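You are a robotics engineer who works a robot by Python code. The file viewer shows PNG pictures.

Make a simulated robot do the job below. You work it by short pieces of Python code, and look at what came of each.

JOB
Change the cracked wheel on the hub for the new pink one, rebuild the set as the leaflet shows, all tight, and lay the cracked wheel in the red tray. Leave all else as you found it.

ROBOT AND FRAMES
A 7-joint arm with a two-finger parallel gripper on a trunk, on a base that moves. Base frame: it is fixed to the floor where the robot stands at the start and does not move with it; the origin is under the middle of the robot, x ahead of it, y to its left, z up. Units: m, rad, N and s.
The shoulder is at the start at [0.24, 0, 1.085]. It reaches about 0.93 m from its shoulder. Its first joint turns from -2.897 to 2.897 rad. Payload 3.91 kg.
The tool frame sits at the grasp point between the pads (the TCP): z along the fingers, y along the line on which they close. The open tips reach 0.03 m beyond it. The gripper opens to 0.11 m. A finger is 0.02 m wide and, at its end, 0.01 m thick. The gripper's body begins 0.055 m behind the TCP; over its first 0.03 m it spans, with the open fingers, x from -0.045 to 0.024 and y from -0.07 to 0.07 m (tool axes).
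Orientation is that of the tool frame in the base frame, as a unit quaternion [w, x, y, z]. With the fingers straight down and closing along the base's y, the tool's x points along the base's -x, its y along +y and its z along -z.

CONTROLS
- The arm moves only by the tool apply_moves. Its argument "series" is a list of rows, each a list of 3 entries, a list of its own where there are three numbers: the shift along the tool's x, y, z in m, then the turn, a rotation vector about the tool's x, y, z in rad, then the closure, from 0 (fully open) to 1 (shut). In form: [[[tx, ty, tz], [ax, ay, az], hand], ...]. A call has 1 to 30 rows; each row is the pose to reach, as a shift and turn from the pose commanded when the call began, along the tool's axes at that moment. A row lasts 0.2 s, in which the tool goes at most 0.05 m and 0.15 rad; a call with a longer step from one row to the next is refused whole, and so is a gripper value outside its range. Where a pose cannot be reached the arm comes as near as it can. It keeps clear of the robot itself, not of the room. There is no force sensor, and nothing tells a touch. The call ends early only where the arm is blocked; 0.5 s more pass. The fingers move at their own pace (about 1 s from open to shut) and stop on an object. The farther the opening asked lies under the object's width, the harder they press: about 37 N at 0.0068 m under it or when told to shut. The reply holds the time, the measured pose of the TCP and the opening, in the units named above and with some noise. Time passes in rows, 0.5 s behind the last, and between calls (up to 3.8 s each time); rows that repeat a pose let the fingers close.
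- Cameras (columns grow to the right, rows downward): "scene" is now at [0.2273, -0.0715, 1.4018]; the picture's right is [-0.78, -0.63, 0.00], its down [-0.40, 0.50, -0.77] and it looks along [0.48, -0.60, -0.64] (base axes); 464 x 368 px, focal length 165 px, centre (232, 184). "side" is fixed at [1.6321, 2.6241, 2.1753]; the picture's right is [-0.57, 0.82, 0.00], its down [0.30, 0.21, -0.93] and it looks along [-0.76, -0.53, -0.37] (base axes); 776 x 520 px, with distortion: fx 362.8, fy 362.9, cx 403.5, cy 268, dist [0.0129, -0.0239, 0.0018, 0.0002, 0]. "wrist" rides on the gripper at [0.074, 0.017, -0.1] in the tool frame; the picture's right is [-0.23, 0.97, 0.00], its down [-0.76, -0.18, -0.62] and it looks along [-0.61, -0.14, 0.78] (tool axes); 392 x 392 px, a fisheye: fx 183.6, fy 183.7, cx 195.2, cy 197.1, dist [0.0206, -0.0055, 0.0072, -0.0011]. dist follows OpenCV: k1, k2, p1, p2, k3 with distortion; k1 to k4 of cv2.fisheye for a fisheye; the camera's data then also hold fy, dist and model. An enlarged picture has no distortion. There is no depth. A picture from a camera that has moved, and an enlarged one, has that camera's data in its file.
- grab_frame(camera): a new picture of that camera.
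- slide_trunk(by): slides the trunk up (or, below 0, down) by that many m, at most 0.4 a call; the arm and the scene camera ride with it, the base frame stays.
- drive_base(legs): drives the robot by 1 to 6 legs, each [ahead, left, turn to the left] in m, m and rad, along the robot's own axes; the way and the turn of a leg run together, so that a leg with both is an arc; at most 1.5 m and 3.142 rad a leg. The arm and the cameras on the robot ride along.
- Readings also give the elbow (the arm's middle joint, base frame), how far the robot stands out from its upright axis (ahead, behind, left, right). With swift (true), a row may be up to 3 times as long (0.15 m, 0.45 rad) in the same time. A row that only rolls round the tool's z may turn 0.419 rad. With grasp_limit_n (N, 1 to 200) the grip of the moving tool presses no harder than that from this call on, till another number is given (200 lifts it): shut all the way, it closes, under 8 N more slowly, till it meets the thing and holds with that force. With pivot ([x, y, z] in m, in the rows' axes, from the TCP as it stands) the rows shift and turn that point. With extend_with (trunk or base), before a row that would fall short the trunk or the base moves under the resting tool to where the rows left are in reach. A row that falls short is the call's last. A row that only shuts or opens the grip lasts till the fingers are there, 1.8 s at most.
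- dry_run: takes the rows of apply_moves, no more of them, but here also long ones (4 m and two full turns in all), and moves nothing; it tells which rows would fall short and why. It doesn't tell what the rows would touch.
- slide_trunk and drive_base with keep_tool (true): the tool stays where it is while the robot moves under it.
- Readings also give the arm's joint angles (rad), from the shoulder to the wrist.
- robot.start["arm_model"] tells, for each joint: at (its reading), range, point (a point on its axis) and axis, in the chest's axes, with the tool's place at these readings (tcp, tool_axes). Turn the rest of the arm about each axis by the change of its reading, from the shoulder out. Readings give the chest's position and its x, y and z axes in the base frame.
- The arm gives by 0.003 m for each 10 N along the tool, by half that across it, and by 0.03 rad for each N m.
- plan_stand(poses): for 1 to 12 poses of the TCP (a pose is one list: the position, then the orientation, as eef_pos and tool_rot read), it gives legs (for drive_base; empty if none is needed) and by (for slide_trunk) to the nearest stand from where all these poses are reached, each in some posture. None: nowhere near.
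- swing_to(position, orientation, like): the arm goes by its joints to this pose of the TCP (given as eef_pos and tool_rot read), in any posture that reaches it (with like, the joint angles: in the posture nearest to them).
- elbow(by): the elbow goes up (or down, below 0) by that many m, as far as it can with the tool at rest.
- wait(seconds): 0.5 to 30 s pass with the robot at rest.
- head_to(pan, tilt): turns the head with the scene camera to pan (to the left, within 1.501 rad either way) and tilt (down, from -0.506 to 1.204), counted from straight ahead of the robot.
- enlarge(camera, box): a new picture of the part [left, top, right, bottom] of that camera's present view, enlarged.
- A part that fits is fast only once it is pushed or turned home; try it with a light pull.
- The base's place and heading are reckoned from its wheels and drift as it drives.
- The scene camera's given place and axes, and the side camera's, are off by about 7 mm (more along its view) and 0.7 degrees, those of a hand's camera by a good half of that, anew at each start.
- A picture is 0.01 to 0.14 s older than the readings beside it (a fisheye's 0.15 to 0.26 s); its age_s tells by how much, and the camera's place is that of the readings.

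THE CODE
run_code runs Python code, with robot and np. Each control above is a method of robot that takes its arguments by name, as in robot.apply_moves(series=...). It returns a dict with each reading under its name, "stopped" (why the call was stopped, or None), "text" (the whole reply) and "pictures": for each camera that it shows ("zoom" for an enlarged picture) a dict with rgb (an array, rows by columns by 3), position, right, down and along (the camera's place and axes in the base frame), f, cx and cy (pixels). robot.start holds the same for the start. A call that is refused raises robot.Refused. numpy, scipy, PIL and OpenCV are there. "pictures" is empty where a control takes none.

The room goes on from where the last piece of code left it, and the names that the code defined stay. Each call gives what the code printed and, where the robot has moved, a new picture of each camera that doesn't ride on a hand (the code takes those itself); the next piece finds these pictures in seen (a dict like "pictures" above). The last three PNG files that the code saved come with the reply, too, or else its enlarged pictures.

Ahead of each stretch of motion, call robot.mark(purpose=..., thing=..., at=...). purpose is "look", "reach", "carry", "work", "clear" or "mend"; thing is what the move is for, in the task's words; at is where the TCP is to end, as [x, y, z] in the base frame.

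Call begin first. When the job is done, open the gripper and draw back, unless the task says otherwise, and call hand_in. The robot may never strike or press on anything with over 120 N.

Request:
begin()

```text
The code runs in /workdir/runs/start0.
time: 0.0
eef_pos: [0.2614, -0.4046, 1.1722]
tool_rot: [-0.001, 0.0, 1.0, 0.0]
gripper_width: 0.1102
joint angles: [0.49, 1.984, 1.084, 1.812, 1.025, 1.897, 0.644]
elbow: [0.5074, -0.1815, 1.2464]
trunk travel left (down, up): [-0.6, 0.082]
robot x, y, heading: [0.0016, 0.0009, -0.001]
stands out: [0.58, 0.34, 0.34, 0.475]
chest position: [0.1405, 0.0002, 1.0854]
chest axes: [[1.0, 0.0, 0.0], [0.0, 1.0, 0.0], [0.0, 0.0, 1.0]]
head pan, tilt: [-0.895, 0.689]
at 0 s; pictures: scene, side
```

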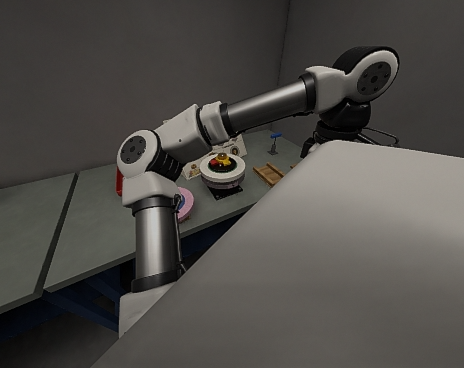

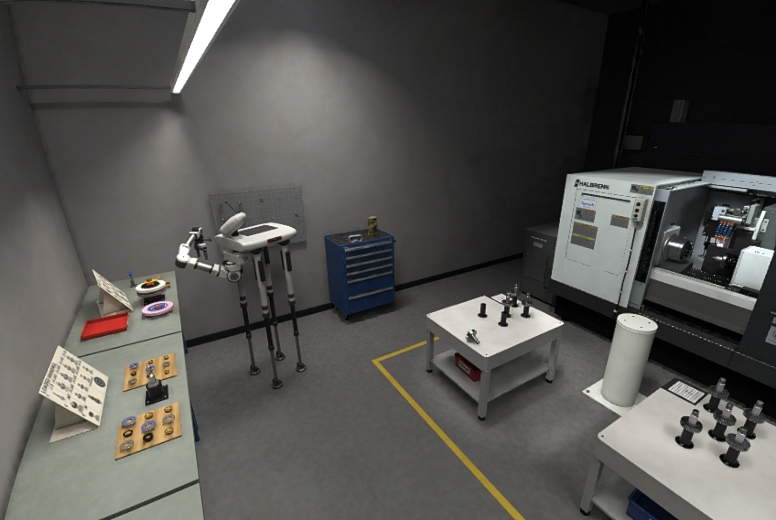

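```python
import numpy as np, cv2, json
from PIL import Image
print({k:(v if k not in('pictures',) else list(v.keys())) for k,v in robot.start.items()})
def save(p,name,scale=1):
    im=Image.fromarray(p['rgb'])
    if scale!=1: im=im.resize((int(im.width*scale),int(im.height*scale)),Image.LANCZOS)
    im.save(name)
r=robot.enlarge(camera='scene',box=[170,120,300,230]); z1=r['pictures']['zoom']; save(z1,'a.png'); print({k:v for k,v in z1.items() if k!='rgb'}, z1['rgb'].shape)
r=robot.enlarge(camera='side',box=[70,250,200,350]); z2=r['pictures']['zoom']; save(z2,'b.png'); print({k:v for k,v in z2.items() if k!='rgb'})
r=robot.grab_frame(camera='wrist'); w=r['pictures']['wrist']; save(w,'c.png',2); print({k:v for k,v in w.items() if k!='rgb'})
```

```text
{'stopped': None, 'text': 'time: 0.0\neef_pos: [0.2614, -0.4046, 1.1722]\ntool_rot: [-0.001, 0.0, 1.0, 0.0]\ngripper_width: 0.1102\njoint angles: [0.49, 1.984, 1.084, 1.812, 1.025, 1.897, 0.644]\nelbow: [0.5074, -0.1815, 1.2464]\ntrunk travel left (down, up): [-0.6, 0.082]\nrobot x, y, heading: [0.0016, 0.0009, -0.001]\nstands out: [0.58, 0.34, 0.34, 0.475]\nchest position: [0.1405, 0.0002, 1.0854]\nchest axes: [[1.0, 0.0, 0.0], [0.0, 1.0, 0.0], [0.0, 0.0, 1.0]]\nhead pan, tilt: [-0.895, 0.689]', 'time': 0.0, 'eef_pos': [0.2614, -0.4046, 1.1722], 'tool_rot': [-0.001, 0.0, 1.0, 0.0], 'gripper_width': 0.1102, 'joint angles': [0.49, 1.984, 1.084, 1.812, 1.025, 1.897, 0.644], 'elbow': [0.5074, -0.1815, 1.2464], 'trunk travel left (down, up)': [-0.6, 0.082], 'robot x, y, heading': [0.0016, 0.0009, -0.001], 'stands out': [0.58, 0.34, 0.34, 0.475], 'chest position': [0.1405, 0.0002, 1.0854], 'chest axes': [[1.0, 0.0, 0.0], [0.0, 1.0, 0.0], [0.0, 0.0, 1.0]], 'head pan, tilt': [-0.895, 0.689], 'pictures': ['scene', 'wrist', 'side'],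 'arm_model': {'at': [0.49079, 1.98357, 1.08315, 1.81113, 1.02451, 1.89787, 0.64315], 'range': [[-2.86234, 2.86234], [-1.15192, 2.16421], [-2.56563, 2.56563], [0.03491, 2.56563], [-2.86234, 2.86234], [-2.00713, 2.00713], [-3.00197, 3.00197]], 'point': [[0.1, 0.0, 0.1], [0.1, 0.0, 0.0], [0.1873, -0.0466, 0.0433], [0.3703, -0.1798, 0.1596], [0.3058, -0.2658, 0.214], [0.1203, -0.4048, 0.2927], [0.1203, -0.4048, 0.2227]], 'axis': [[0.0, 0.0, -1.0], [-0.4713, -0.882, 0.0], [0.8079, -0.4317, 0.4012], [0.0918, -0.5804, -0.8092], [-0.7577, -0.568, 0.3214], [0.5998, -0.8002, -0.0002], [-0.0003, 0.0, -1.0]], 'slides': [False, False, False, False, False, False, False], 'tcp': [0.1203, -0.4048, 0.0877], 'tool_axes': [[-1.0, 0.0, 0.0003], [0.0, 1.0, 0.0], [-0.0003, 0.0, -1.0]]}}
{'position': array([ 0.2273, -0.0715,  1.4018]), 'right': array([-0.7805, -0.6251,  0.    ]), 'down': array([-0.3978,  0.4967, -0.7714]), 'along': array([ 0.4822, -0.6021, -0.6363]), 'f': 553.2, 'cx': 222.0, 'cy': 214.1, 'age_s': 0.038} (368, 464, 3)
{'position': array([1.6321, 2.6241, 2.1753]), 'right': array([-0.5737,  0.819 ,  0.    ]), 'down': array([ 0.3009,  0.2108, -0.9301]), 'along': array([-0.7618, -0.5336, -0.3674]), 'f': 1871.4, 'cx': 1778.5, 'cy': 96.5, 'age_s': 0.039}
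{'position': array([ 0.1884, -0.3886,  1.2735]), 'right': array([ 2.275e-01,  9.737e-01, -3.000e-04]), 'down': array([ 0.7624, -0.178 ,  0.6221]), 'along': array([ 0.6058, -0.1417, -0.7829]), 'f': 183.6, 'cx': 195.2, 'cy': 197.1, 'fy': 183.7, 'dist': array([ 0.0206, -0.0055,  0.0072, -0.0011]), 'model': 'fisheye', 'age_s': 0.162}
at 0 s; pictures: a.png, b.png, c.png
```

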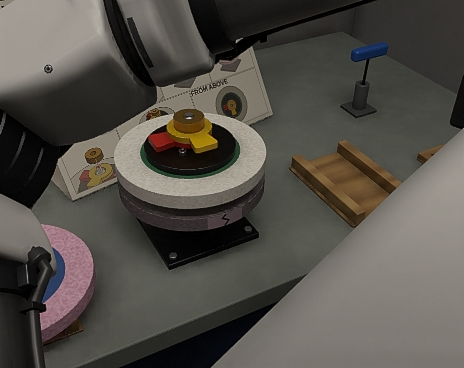

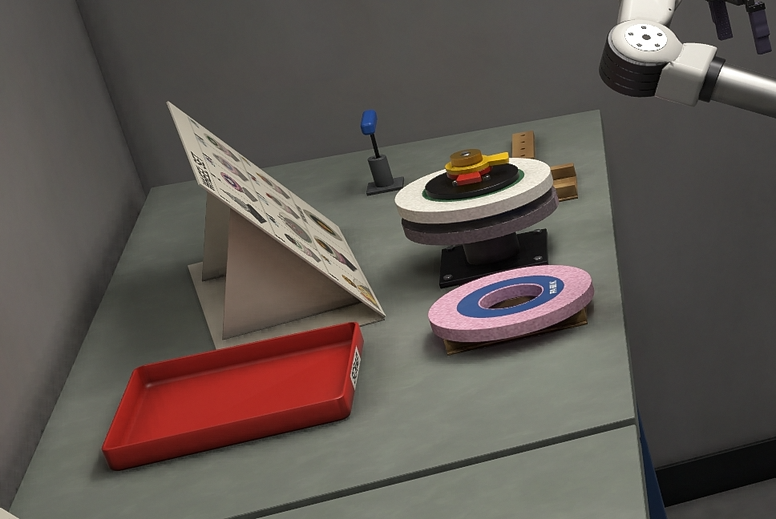

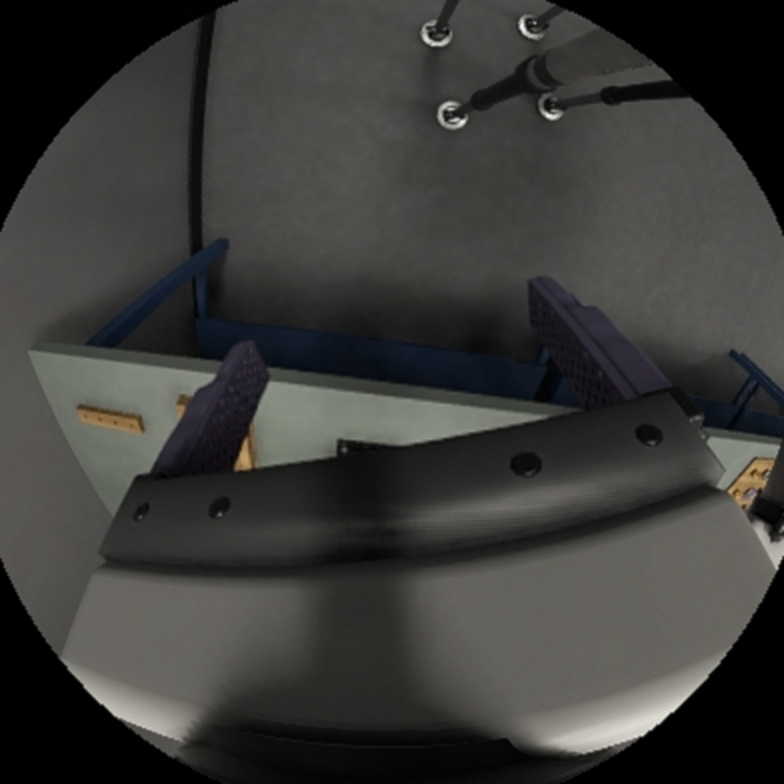

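```python
r=robot.enlarge(camera='scene',box=[196,140,256,200]); z1=r['pictures']['zoom']; save(z1,'a.png',2)
r=robot.enlarge(camera='side',box=[85,262,145,322]); z2=r['pictures']['zoom']; save(z2,'b.png',1.5)
r=robot.enlarge(camera='side',box=[125,262,185,322]); z3=r['pictures']['zoom']; save(z3,'c.png',1.5)
```

```text
at 0 s; pictures: a.png, b.png, c.png
```

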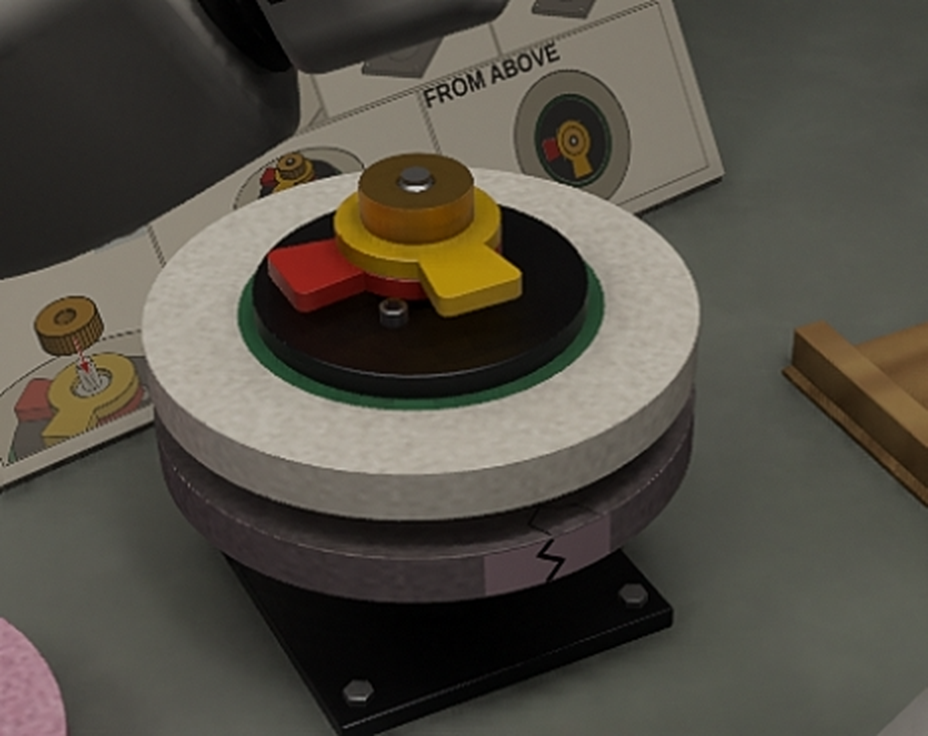

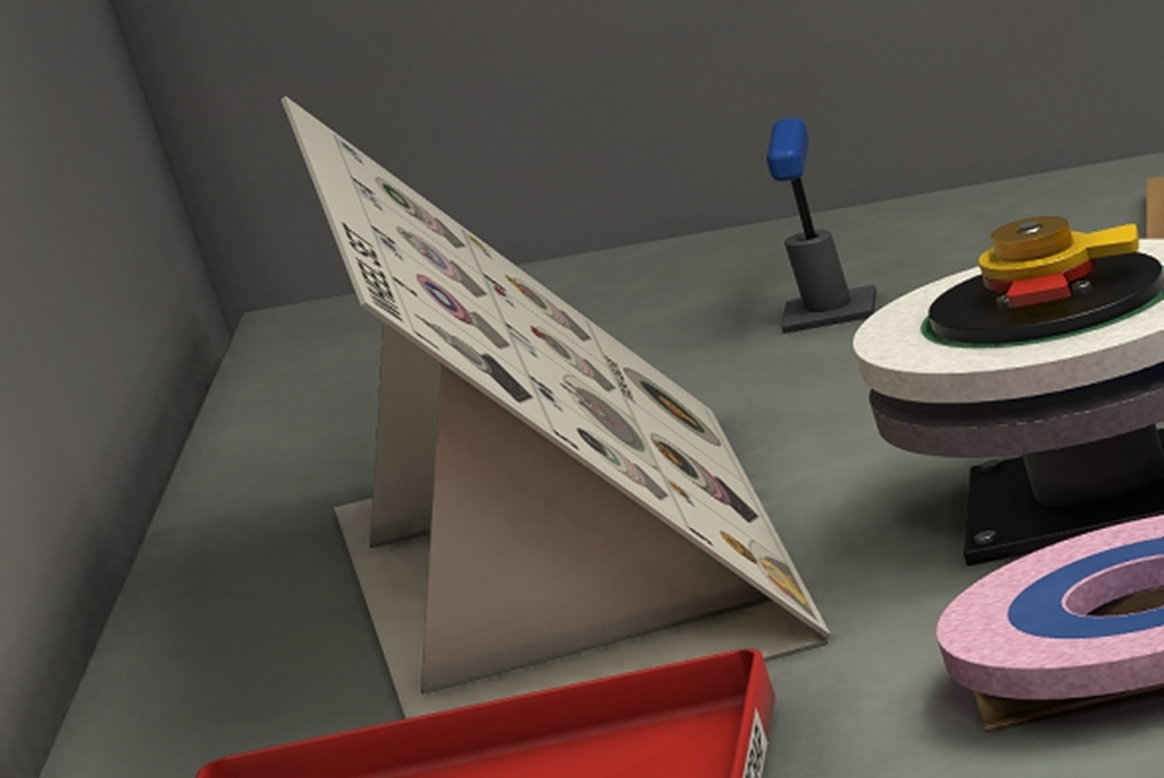

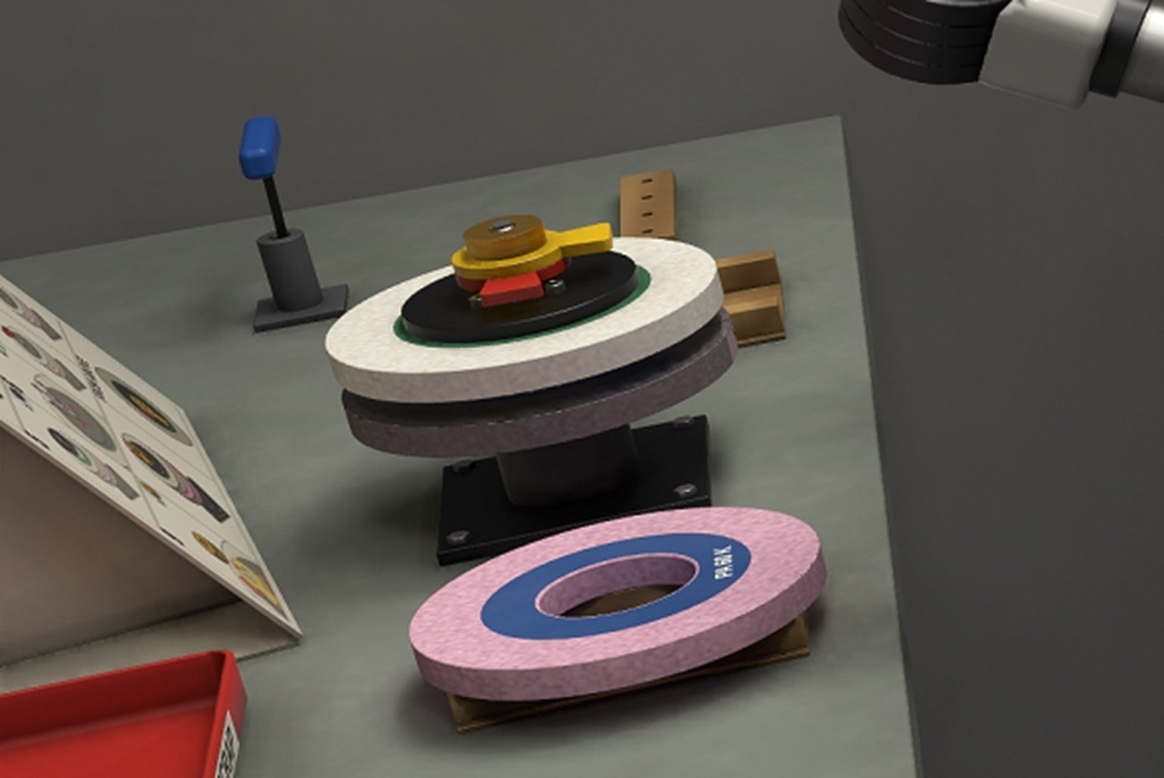

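```python
from scipy.spatial.transform import Rotation as Rot
def ray(p,u,v):
    if p.get('model')=='fisheye':
        K=np.array([[p['f'],0,p['cx']],[0,p['fy'],p['cy']],[0,0,1.]])
        x,y=cv2.fisheye.undistortPoints(np.array([[[u,v]]],float),K,np.array(p['dist'],float).reshape(4,1))[0,0]
    elif 'dist' in p and p['dist'] is not None:
        K=np.array([[p['f'],0,p['cx']],[0,p.get('fy',p['f']),p['cy']],[0,0,1.]])
        x,y=cv2.undistortPoints(np.array([[[u,v]]],float),K,np.array(p['dist'],float))[0,0]
    else:
        x=(u-p['cx'])/p['f']; y=(v-p['cy'])/p['f']
    d=x*np.array(p['right'])+y*np.array(p['down'])+np.array(p['along'])
    return np.array(p['position'],float), d/np.linalg.norm(d)
def tri(*rays):
    A=np.zeros((3,3)); b=np.zeros(3)
    for o,d in rays:
        M=np.eye(3)-np.outer(d,d); A+=M; b+=M@o
    X=np.linalg.solve(A,b)
    return X,[float(np.linalg.norm((np.eye(3)-np.outer(d,d))@(X-o))) for o,d in rays]
def onz(p,u,v,z):
    o,d=ray(p,u,v); return o+d*(z-o[2])/d[2]
def proj(p,X):
    X=np.atleast_2d(X)-np.array(p['position']); c=np.stack([X@np.array(p['right']),X@np.array(p['down']),X@np.array(p['along'])],1)
    if p.get('model')=='fisheye':
        r=np.hypot(c[:,0],c[:,1]); th=np.arctan2(r,c[:,2]); k=p['dist']
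        td=th*(1+k[0]*th**2+k[1]*th**4+k[2]*th**6+k[3]*th**8)
        s=td/np.maximum(r,1e-12)
        return np.stack([p['cx']+p['f']*c[:,0]*s,p['cy']+p['fy']*c[:,1]*s],1)
    if 'dist' in p and p['dist'] is not None:
        K=np.array([[p['f'],0,p['cx']],[0,p.get('fy',p['f']),p['cy']],[0,0,1.]])
        return cv2.projectPoints(c,np.zeros(3),np.zeros(3),K,np.array(p['dist'],float))[0][:,0]
    return np.stack([p['cx']+p['f']*c[:,0]/c[:,2],p['cy']+p['f']*c[:,1]/c[:,2]],1)
np.set_printoptions(precision=4,suppress=True)
print('top',tri(ray(z1,416/2,177/2),ray(z3,503/1.5,226/1.5)))
print('bolt',tri(ray(z1,358/2,690/2),ray(z3,686/1.5,490/1.5)))
print('bolt2',tri(ray(z1,633/2,594/2),ray(z3,684/1.5,421/1.5)))
print('leaf br',tri(ray(z1,723/2,178/2),ray(z3,187/1.5,411/1.5)))
print('corner', tri(ray(z1,343/2,735/2),ray(z3,711/1.5,505/1.5)))
S=robot.start['pictures']
print(S['side'].keys())
```

```text
top (array([ 0.6369, -0.5168,  1.0542]), [0.006779805206994575, 0.006779805206994651])
bolt (array([ 0.6072, -0.4429,  0.8852]), [0.00849494983236508, 0.008494949832364712])
bolt2 (array([ 0.5619, -0.5488,  0.8849]), [0.007803278540153172, 0.007803278540153308])
leaf br (array([ 0.7282, -0.8491,  0.8753]), [0.006945762019486884, 0.006945762019487114])
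corner (array([ 0.6016, -0.4282,  0.8768]), [0.008766451650778675, 0.008766451650778686])
dict_keys(['position', 'right', 'down', 'along', 'f', 'cx', 'cy', 'fy', 'dist', 'model', 'age_s', 'rgb'])
at 0 s; pictures: none, as the robot has not moved
```

```python
r=robot.enlarge(camera='side',box=[70,250,200,350]); zs=r['pictures']['zoom']
zb=0.872
for n,(u,v) in dict(edge_far=(600,110),edge_near=(635,424),back_far=(150,187),back_near=(8,515),tray1=(110,470),tray2=(350,418),leafbl=(385,318),key=(385,186),crad1=(578,196),crad2=(555,200),strip=(525,140),pink_stand_l=(448,354),pink_stand_r=(587,324)).items():
    print(n,onz(zs,u,v,zb))
print('pink centre',onz(zs,511,297,0.92))
r=robot.enlarge(camera='side',box=[160,190,330,400]); save(r['pictures']['zoom'],'a.png',1.5)
r=robot.enlarge(camera='scene',box=[240,120,330,210]); save(r['pictures']['zoom'],'b.png',2)
r=robot.enlarge(camera='side',box=[20,330,220,470]); save(r['pictures']['zoom'],'c.png',1.5)
```

```text
edge_far [ 0.2444 -1.0263  0.872 ]
edge_near [0.7506 0.1728 0.872 ]
back_far [ 0.8483 -1.2825  0.872 ]
back_near [ 1.2884 -0.2328  0.872 ]
tray1 [ 1.1838 -0.2551  0.872 ]
tray2 [ 0.9592 -0.151   0.872 ]
leafbl [ 0.816  -0.4288  0.872 ]
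key [ 0.6189 -0.9622  0.872 ]
crad1 [ 0.451  -0.6518  0.872 ]
crad2 [ 0.4805 -0.6662  0.872 ]
strip [ 0.3907 -0.985   0.872 ]
pink_stand_l [ 0.8099 -0.2354  0.872 ]
pink_stand_r [ 0.6557 -0.1683  0.872 ]
pink centre [ 0.7156 -0.2403  0.92  ]
at 0 s; pictures: a.png, b.png, c.png
```

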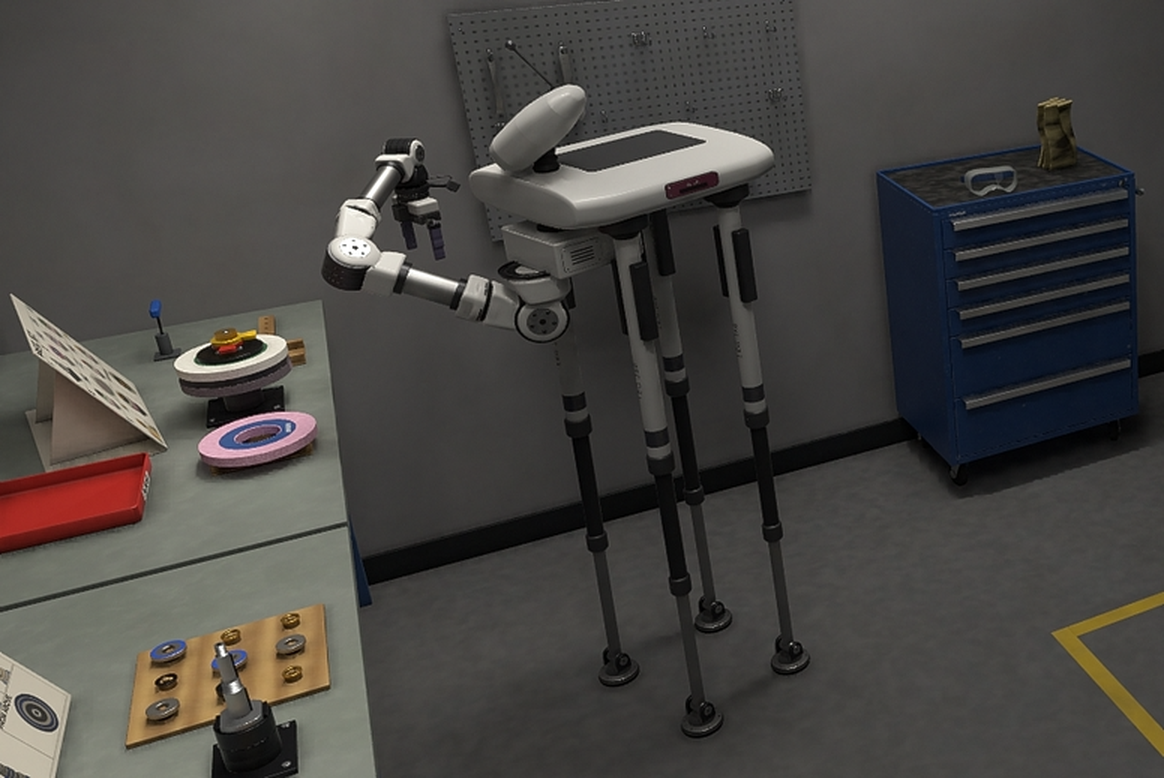

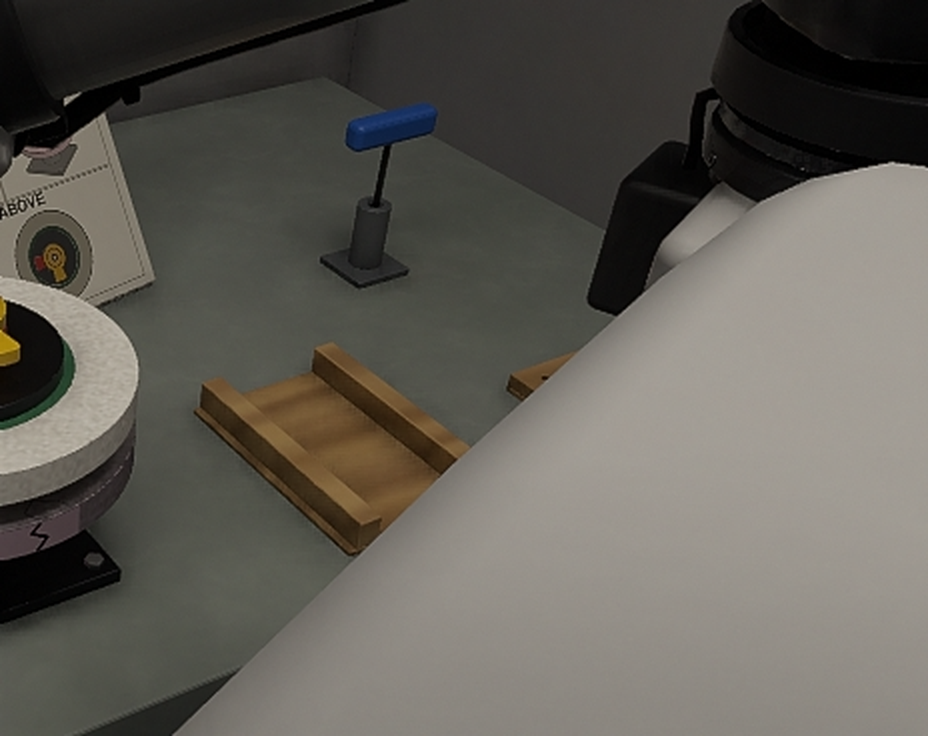

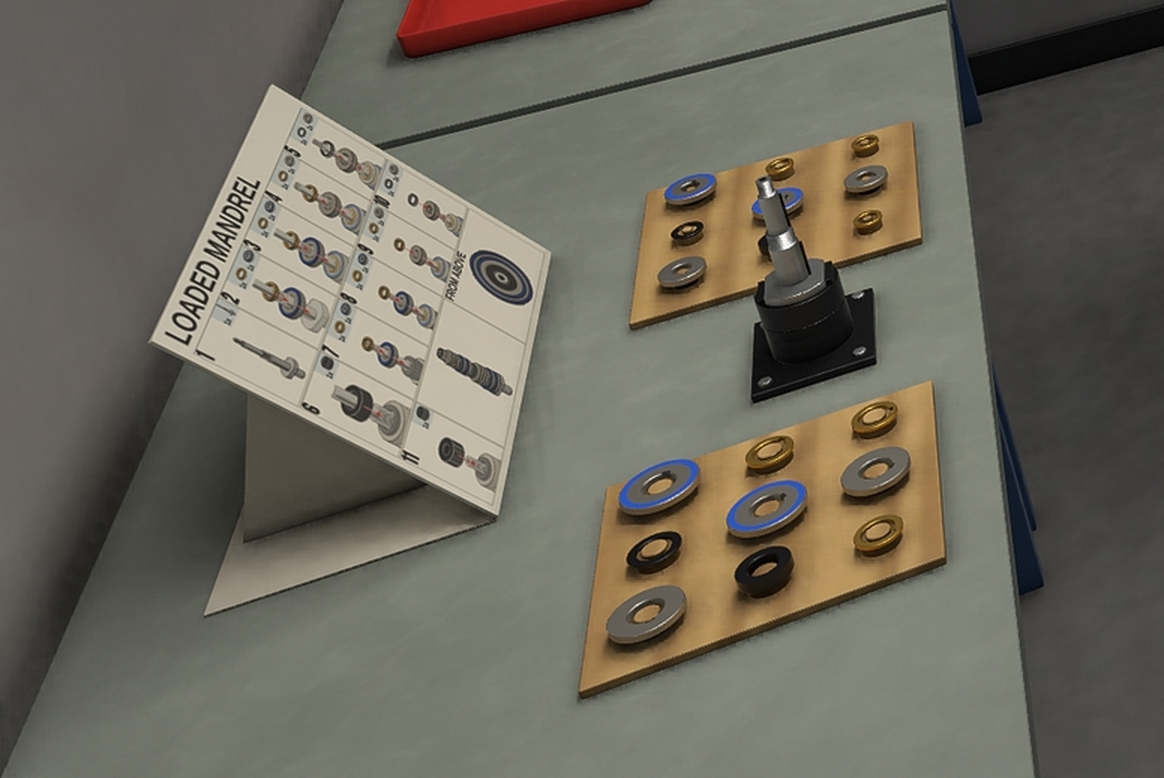

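```python
HB=-0.399
A_=np.array([np.cos(HB),np.sin(HB),0]); L_=np.array([-np.sin(HB),np.cos(HB),0]); Z_=np.array([0,0,1.])
def al(X): X=np.array(X); return np.array([X@A_,X@L_,X[2]])
def W(a,l,z): return a*A_+l*L_+z*Z_
sd=S['side']
for uv in [(190,347),(325,311),(425,285),(515,263)]:
    print('wall foot',al(onz(sd,*uv,0)))
for uv in [(254,371),(277,385),(301,369),(279,357)]:
    print('feet',onz(sd,*uv,0))
AM=robot.start['arm_model']
q_at=np.array(AM['at']); qr=np.array(AM['range']); jp=np.array(AM['point']); ja=np.array(AM['axis']); ja=ja/np.linalg.norm(ja,axis=1)[:,None]
tcp0=np.array(AM['tcp']); R0=np.array(AM['tool_axes']).T
def rotm(a,t):
    K=np.array([[0,-a[2],a[1]],[a[2],0,-a[0]],[-a[1],a[0],0]]); return np.eye(3)+np.sin(t)*K+(1-np.cos(t))*K@K
def fk(q,full=False):
    R=np.eye(3); t=np.zeros(3); P=[];Ax=[]
    for i in range(7):
        P.append(R@jp[i]+t); Ax.append(R@ja[i])
        Ri=rotm(ja[i],q[i]-q_at[i]); ti=jp[i]-Ri@jp[i]
        t=R@ti+t; R=R@Ri
    if full: return R@tcp0+t,R@R0,np.array(P),np.array(Ax)
    return R@tcp0+t,R@R0
print(fk(np.zeros(7),True))
sc=S['scene']
for uv in [(90,368),(200,262),(300,163),(325,143),(464,155)]:
    print('platform edge',onz(sc,*uv,1.33))
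print(robot.plan_stand(poses=[list(W(0.788,-0.228,1.05))+[0,0,1,0],list(W(0.944,-0.645,1.1))+[0,0,1,0],list(W(1.0,0.1,0.92))+[0,0,1,0]])['text'])
```

```text
wall foot [ 0.6569 -0.897   0.    ]
wall foot [-0.8302 -0.8931  0.    ]
wall foot [-2.3511 -0.8733  0.    ]
wall foot [-4.1635 -0.8066  0.    ]
feet [ 0.1103 -0.1738  0.    ]
feet [0.1114 0.1723 0.    ]
feet [-0.1648  0.1684  0.    ]
feet [-0.1669 -0.1651  0.    ]
(array([ 0.1001,  0.0001, -0.925 ]), array([[-1.    , -0.0002, -0.0001],
       [-0.0002,  1.    ,  0.    ],
       [ 0.0001,  0.    , -1.    ]]), array([[ 0.1   ,  0.    ,  0.1   ],
       [ 0.1   ,  0.    ,  0.    ],
       [ 0.1   ,  0.    , -0.108 ],
       [ 0.1353,  0.0001, -0.36  ],
       [ 0.1001,  0.0001, -0.4752],
       [ 0.1001,  0.0002, -0.72  ],
       [ 0.1001,  0.0001, -0.79  ]]), array([[ 0.    ,  0.    , -1.    ],
       [ 0.    , -1.    ,  0.    ],
       [ 0.    ,  0.    , -1.    ],
       [ 0.0001, -1.    , -0.0001],
       [ 0.    ,  0.    , -1.    ],
       [ 0.0002, -1.    , -0.    ],
       [-0.0001,  0.    , -1.    ]]))
platform edge [ 0.2614 -0.0481  1.33  ]
platform edge [ 0.2593 -0.0892  1.33  ]
platform edge [ 0.2556 -0.1945  1.33  ]
platform edge [ 0.2502 -0.2452  1.33  ]
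platform edge [ 0.1495 -0.2959  1.33  ]
legs: [[0.225, -0.525, 0.0]]
by: -0.1
at 0 s; pictures: scene, side
```

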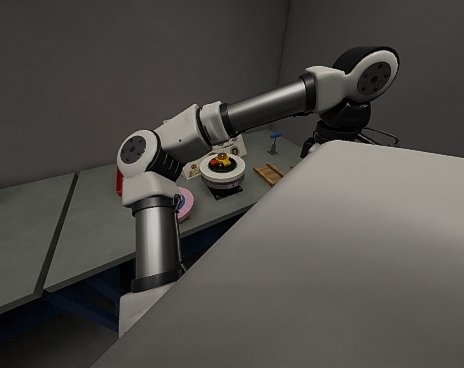

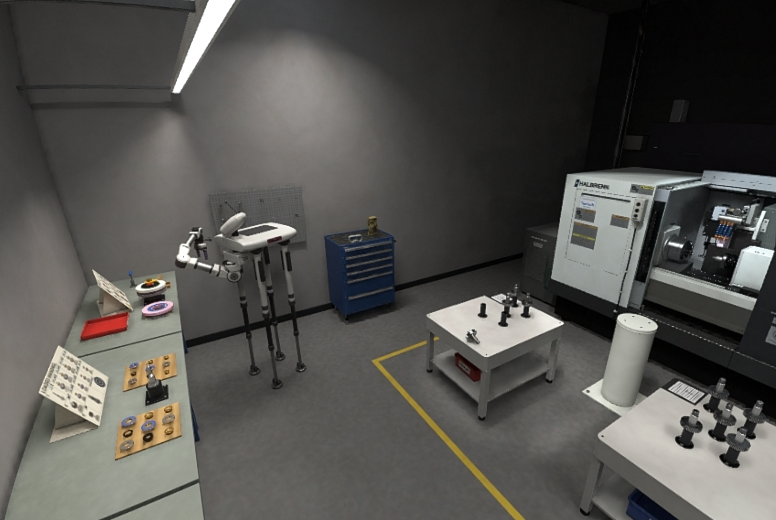

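```python
from scipy.optimize import least_squares
def ik(p,R,q0,reg=1e-3,qref=None):
    qref=q0 if qref is None else qref
    def f(q):
        pp,RR=fk(q); return np.concatenate([(pp-p)*5,Rot.from_matrix(RR@R.T).as_rotvec(),reg*(q-qref)])
    def J(q):
        pp,RR,P,Ax=fk(q,True)
        return np.vstack([np.cross(Ax,pp-P).T*5,Ax.T,reg*np.eye(7)])
    s=least_squares(f,np.clip(q0,qr[:,0]+1e-4,qr[:,1]-1e-4),jac=J,bounds=(qr[:,0],qr[:,1]),max_nfev=60)
    return s.x,np.linalg.norm(s.fun[:6])
def Rdown(yaw):  # yaw 0: tool x toward -ahead, y to the left
    return rotm(Z_,yaw)@np.diag([-1.,1,-1])
def Rside(yaw,pitch=0,s=1): # z along ahead, y up (s=1) or down
    z=np.array([np.cos(pitch),0,-np.sin(pitch)]); y=s*np.array([np.sin(pitch),0,np.cos(pitch)]); x=np.cross(y,z)
    return rotm(Z_,yaw)@np.stack([x,y,z],1)
# analytic sweep on the elbow circle: margin to joint limits
rng=np.random.default_rng(0)
def best(p,R,n=8):
    out=[]
    for i in range(n):
        q0=rng.uniform(qr[:,0]*0.7,qr[:,1]*0.7); q0[3]=1.5;q0[1]=1.3
        q,e=ik(p,R,q0,reg=2e-3,qref=qr.mean(1))
        if e<2e-3: out.append((np.min(np.minimum(q-qr[:,0],qr[:,1]-q)[:6]),q))
    return max(out,key=lambda t:t[0]) if out else (-1,None)
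P={'hub':((0.788,-0.228,1.04),Rdown(0)),'hubK':((0.788,-0.228,1.18),Rdown(0)),'key':((0.944,-0.645,1.0),Rdown(0)),'keyup':((0.944,-0.645,1.08),Rdown(0)),'strip':((0.743,-0.755,1.02),Rdown(0)),
'hubS':((0.71,-0.228,0.96),Rside(0)),'hubSup':((0.71,-0.228,1.1),Rside(0)),'cradS':((0.67,-0.5,0.91),Rside(0)),'pinkS':((0.67,0.057,0.91),Rside(0)),'tray':((0.98,0.1,0.92),Rside(0,0.4))}
import time
t0=time.time()
for a0,l0,zc in [(0.05,-0.3,1.16),(0.15,-0.3,1.16),(0.0,-0.25,1.16),(-0.1,-0.2,1.16)]:
    ch=np.array([a0+0.14,l0,zc])
    print((a0,l0,zc),{k:round(float(best(np.array(p)-ch,R,5)[0]),2) for k,(p,R) in P.items()},time.time()-t0)
```

```text
(0.05, -0.3, 1.16) {'hub': 0.34, 'hubK': 0.07, 'key': -1.0, 'keyup': -1.0, 'strip': 0.26, 'hubS': 0.09, 'hubSup': -1.0, 'cradS': 0.29, 'pinkS': 0.64, 'tray': 1.0} 3.7882633209228516
(0.15, -0.3, 1.16) {'hub': 0.35, 'hubK': 0.0, 'key': 0.42, 'keyup': 0.02, 'strip': 0.42, 'hubS': -1.0, 'hubSup': -1.0, 'cradS': 0.17, 'pinkS': 0.54, 'tray': 1.03} 6.904083013534546
(0.0, -0.25, 1.16) {'hub': 0.36, 'hubK': 0.17, 'key': -1.0, 'keyup': -1.0, 'strip': 0.36, 'hubS': 0.18, 'hubSup': 0.0, 'cradS': 0.46, 'pinkS': 0.59, 'tray': 0.92} 10.004455804824829
(-0.1, -0.2, 1.16) {'hub': 0.35, 'hubK': 0.13, 'key': -1.0, 'keyup': -1.0, 'strip': -1.0, 'hubS': 0.46, 'hubSup': 0.31, 'cradS': 0.79, 'pinkS': 0.69, 'tray': -1.0} 13.163210391998291
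at 0 s; pictures: none, as the robot has not moved
```

```python
last=robot.start
def leg_to(a,l,h,cur):
    x,y,th=cur['robot x, y, heading']; T=W(a,l,0)[:2]
    d=rotm(Z_,-th)[:2,:2]@(T-np.array([x,y])); t=h-th
    V=np.eye(2) if abs(t)<1e-6 else np.array([[np.sin(t)/t,-(1-np.cos(t))/t],[(1-np.cos(t))/t,np.sin(t)/t]])
    return [float(v) for v in np.linalg.solve(V,d)]+[float(t)]
lg=leg_to(0.16,-0.30,HB,last); print(lg)
robot.mark(purpose='reach',thing='wheel set on the hub',at=[float(v) for v in W(0.16+0.2614,-0.30-0.4046,1.172)])
last=robot.drive_base(legs=[lg]); print(last['text'])
robot.mark(purpose='look',thing='leaflet',at=last['eef_pos'])
last=robot.head_to(pan=0.0,tilt=0.7); print(last['text'])
```

```text
[0.0967838332835376, -0.32907729282067677, -0.398]
time: 3.5
eef_pos: [0.1139, -0.8194, 1.1732]
tool_rot: [-0.001, 0.196, 0.981, 0.001]
gripper_width: 0.1102
joint angles: [0.49, 1.984, 1.084, 1.812, 1.025, 1.897, 0.644]
elbow: [0.4303, -0.7065, 1.245]
trunk travel left (down, up): [-0.6, 0.082]
robot x, y, heading: [0.0338, -0.3444, -0.389]
stands out: [0.58, 0.34, 0.34, 0.475]
chest position: [0.16, -0.3971, 1.0847]
chest axes: [[0.9228, -0.3854, -0.0001], [0.3854, 0.9228, 0.0002], [0.0, -0.0002, 1.0]]
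head pan, tilt: [-0.895, 0.689]
time: 5.1
eef_pos: [0.1139, -0.8194, 1.1733]
tool_rot: [-0.001, 0.196, 0.981, 0.001]
gripper_width: 0.1102
joint angles: [0.49, 1.984, 1.084, 1.812, 1.025, 1.897, 0.644]
elbow: [0.4303, -0.7065, 1.245]
trunk travel left (down, up): [-0.6, 0.082]
robot x, y, heading: [0.0338, -0.3446, -0.389]
stands out: [0.58, 0.34, 0.34, 0.475]
chest position: [0.1601, -0.3971, 1.0847]
chest axes: [[0.9227, -0.3854, 0.0], [0.3854, 0.9227, 0.0], [0.0, 0.0, 1.0]]
head pan, tilt: [0.002, 0.7]
at 5 s; pictures: scene, side
```

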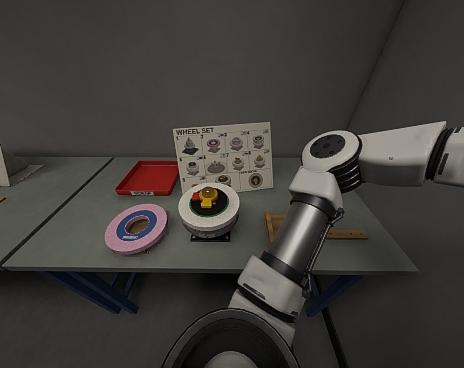

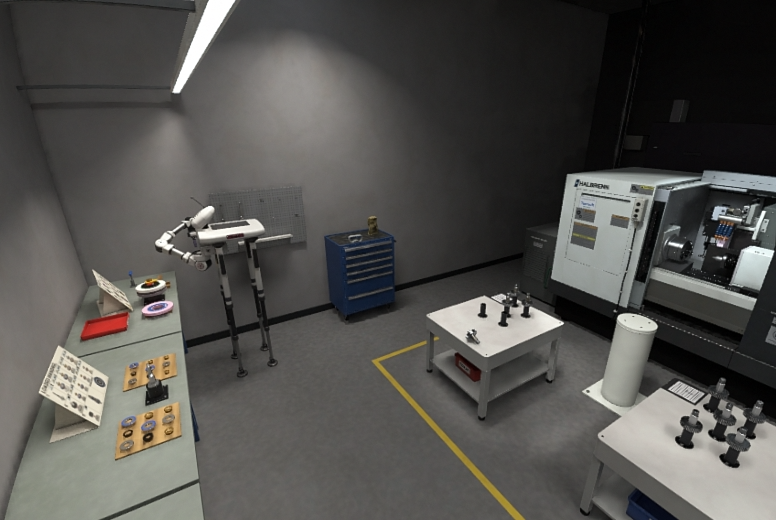

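```python
def zoom(cam,box,name=None,scale=2):
    p=robot.enlarge(camera=cam,box=[float(b) for b in box])['pictures']['zoom']
    if name: save(p,name,scale)
    return p
sc1=seen['scene']; print({k:v for k,v in sc1.items() if k!='rgb'})
zoom('scene',[168,115,280,200],'a.png',2.5)
zoom('scene',[170,120,230,168],'b.png',3)
zoom('scene',[218,118,278,166],'c.png',3)
```

```text
{'position': array([ 0.2716, -0.4444,  1.4008]), 'right': array([-0.3845, -0.9231,  0.    ]), 'down': array([-0.5947,  0.2477, -0.7648]), 'along': array([ 0.706 , -0.2941, -0.6442]), 'f': 165.4, 'cx': 232.0, 'cy': 184.0, 'age_s': 0.034}
at 5 s; pictures: a.png, b.png, c.png
```

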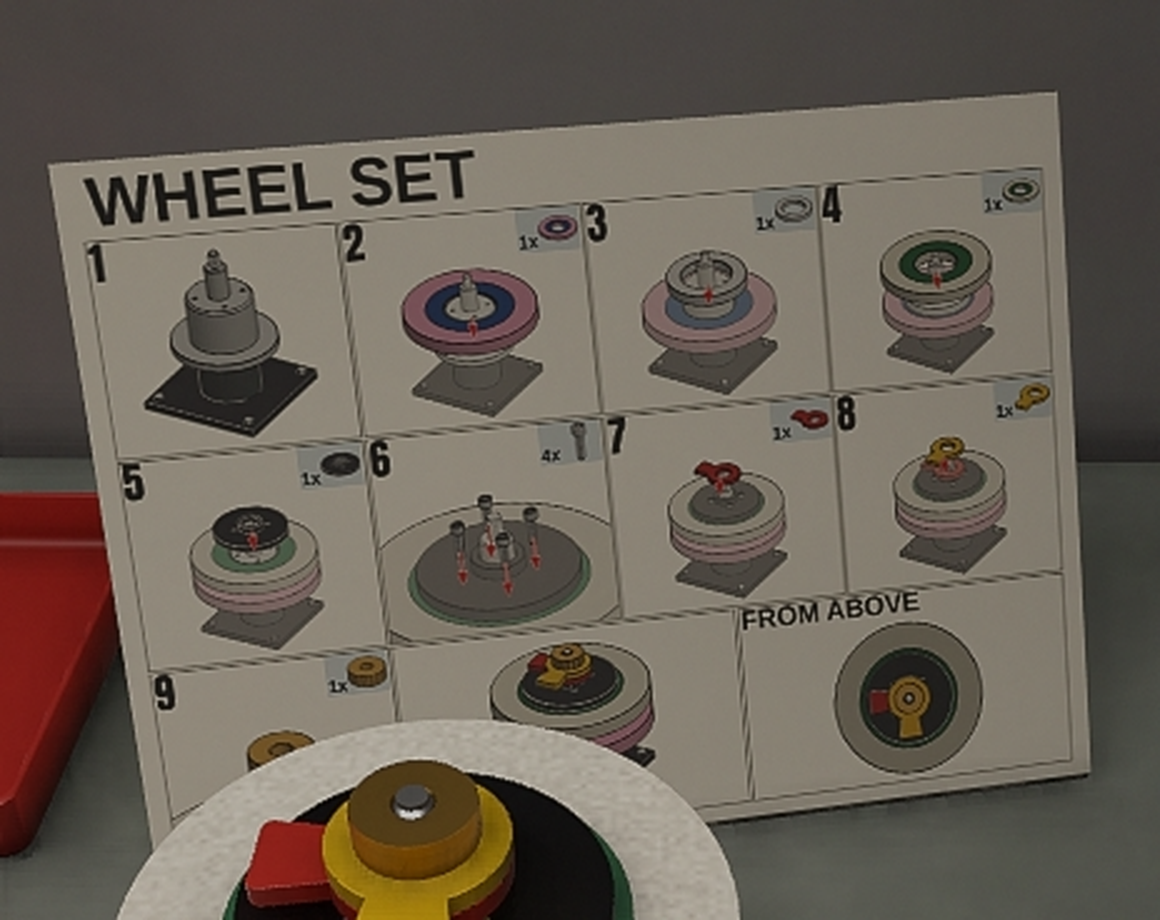

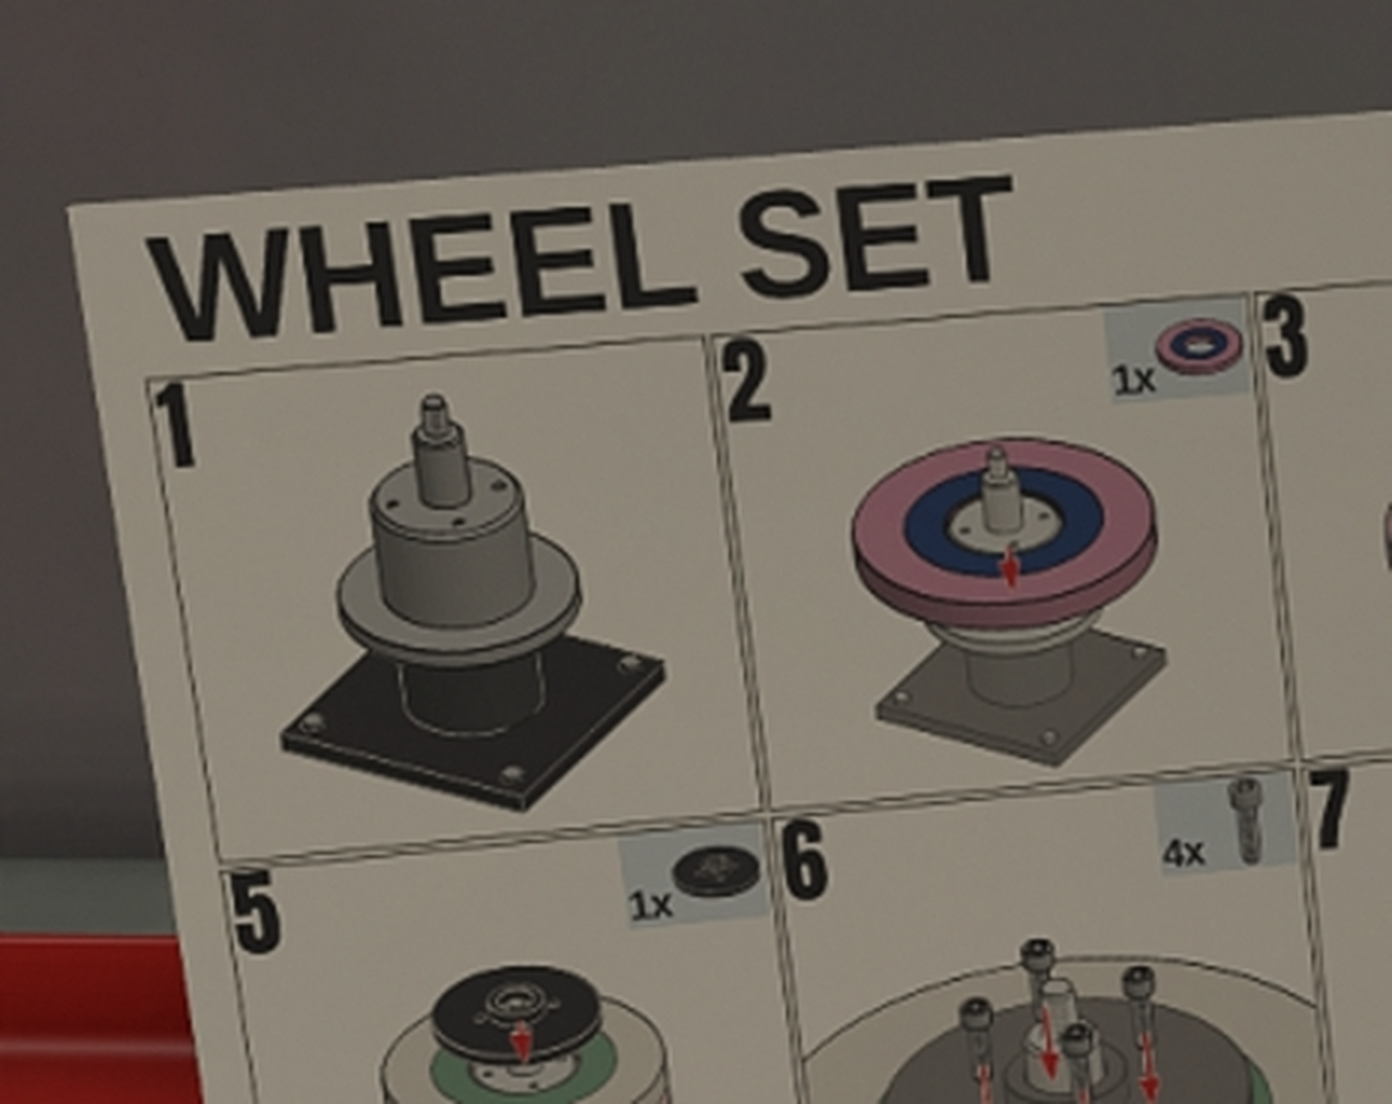

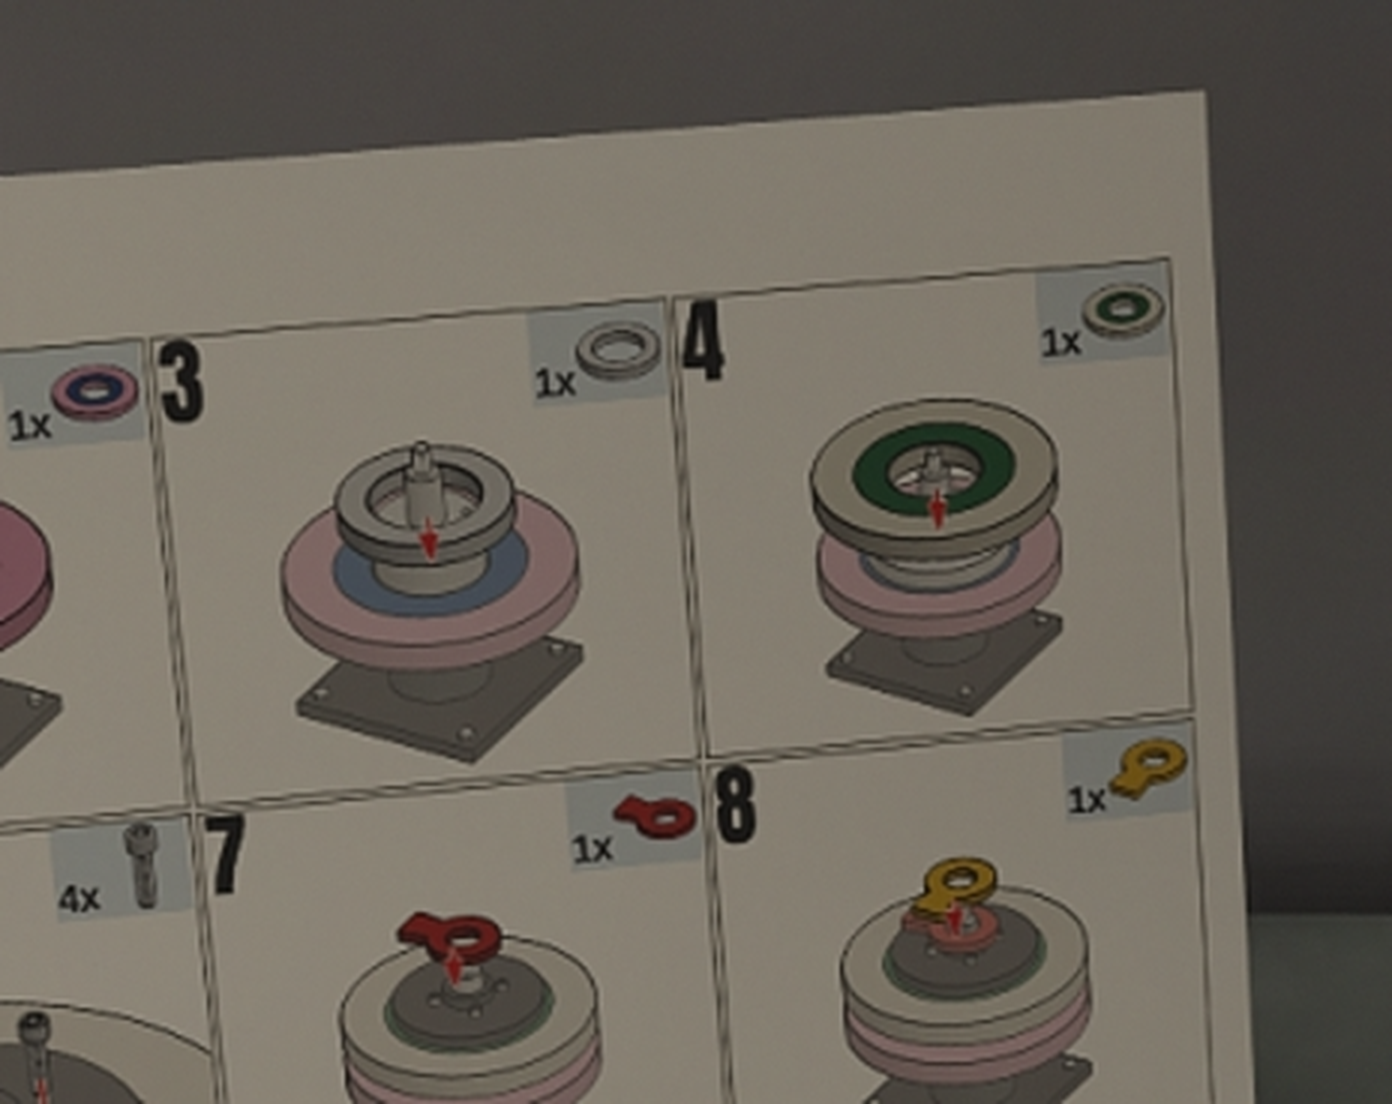

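```python
zoom('scene',[172,150,232,198],'a.png',3)
zoom('scene',[218,148,278,196],'b.png',3)
zh1=zoom('scene',[172,178,248,246],'c.png',3)
```

```text
at 5 s; pictures: a.png, b.png, c.png
```

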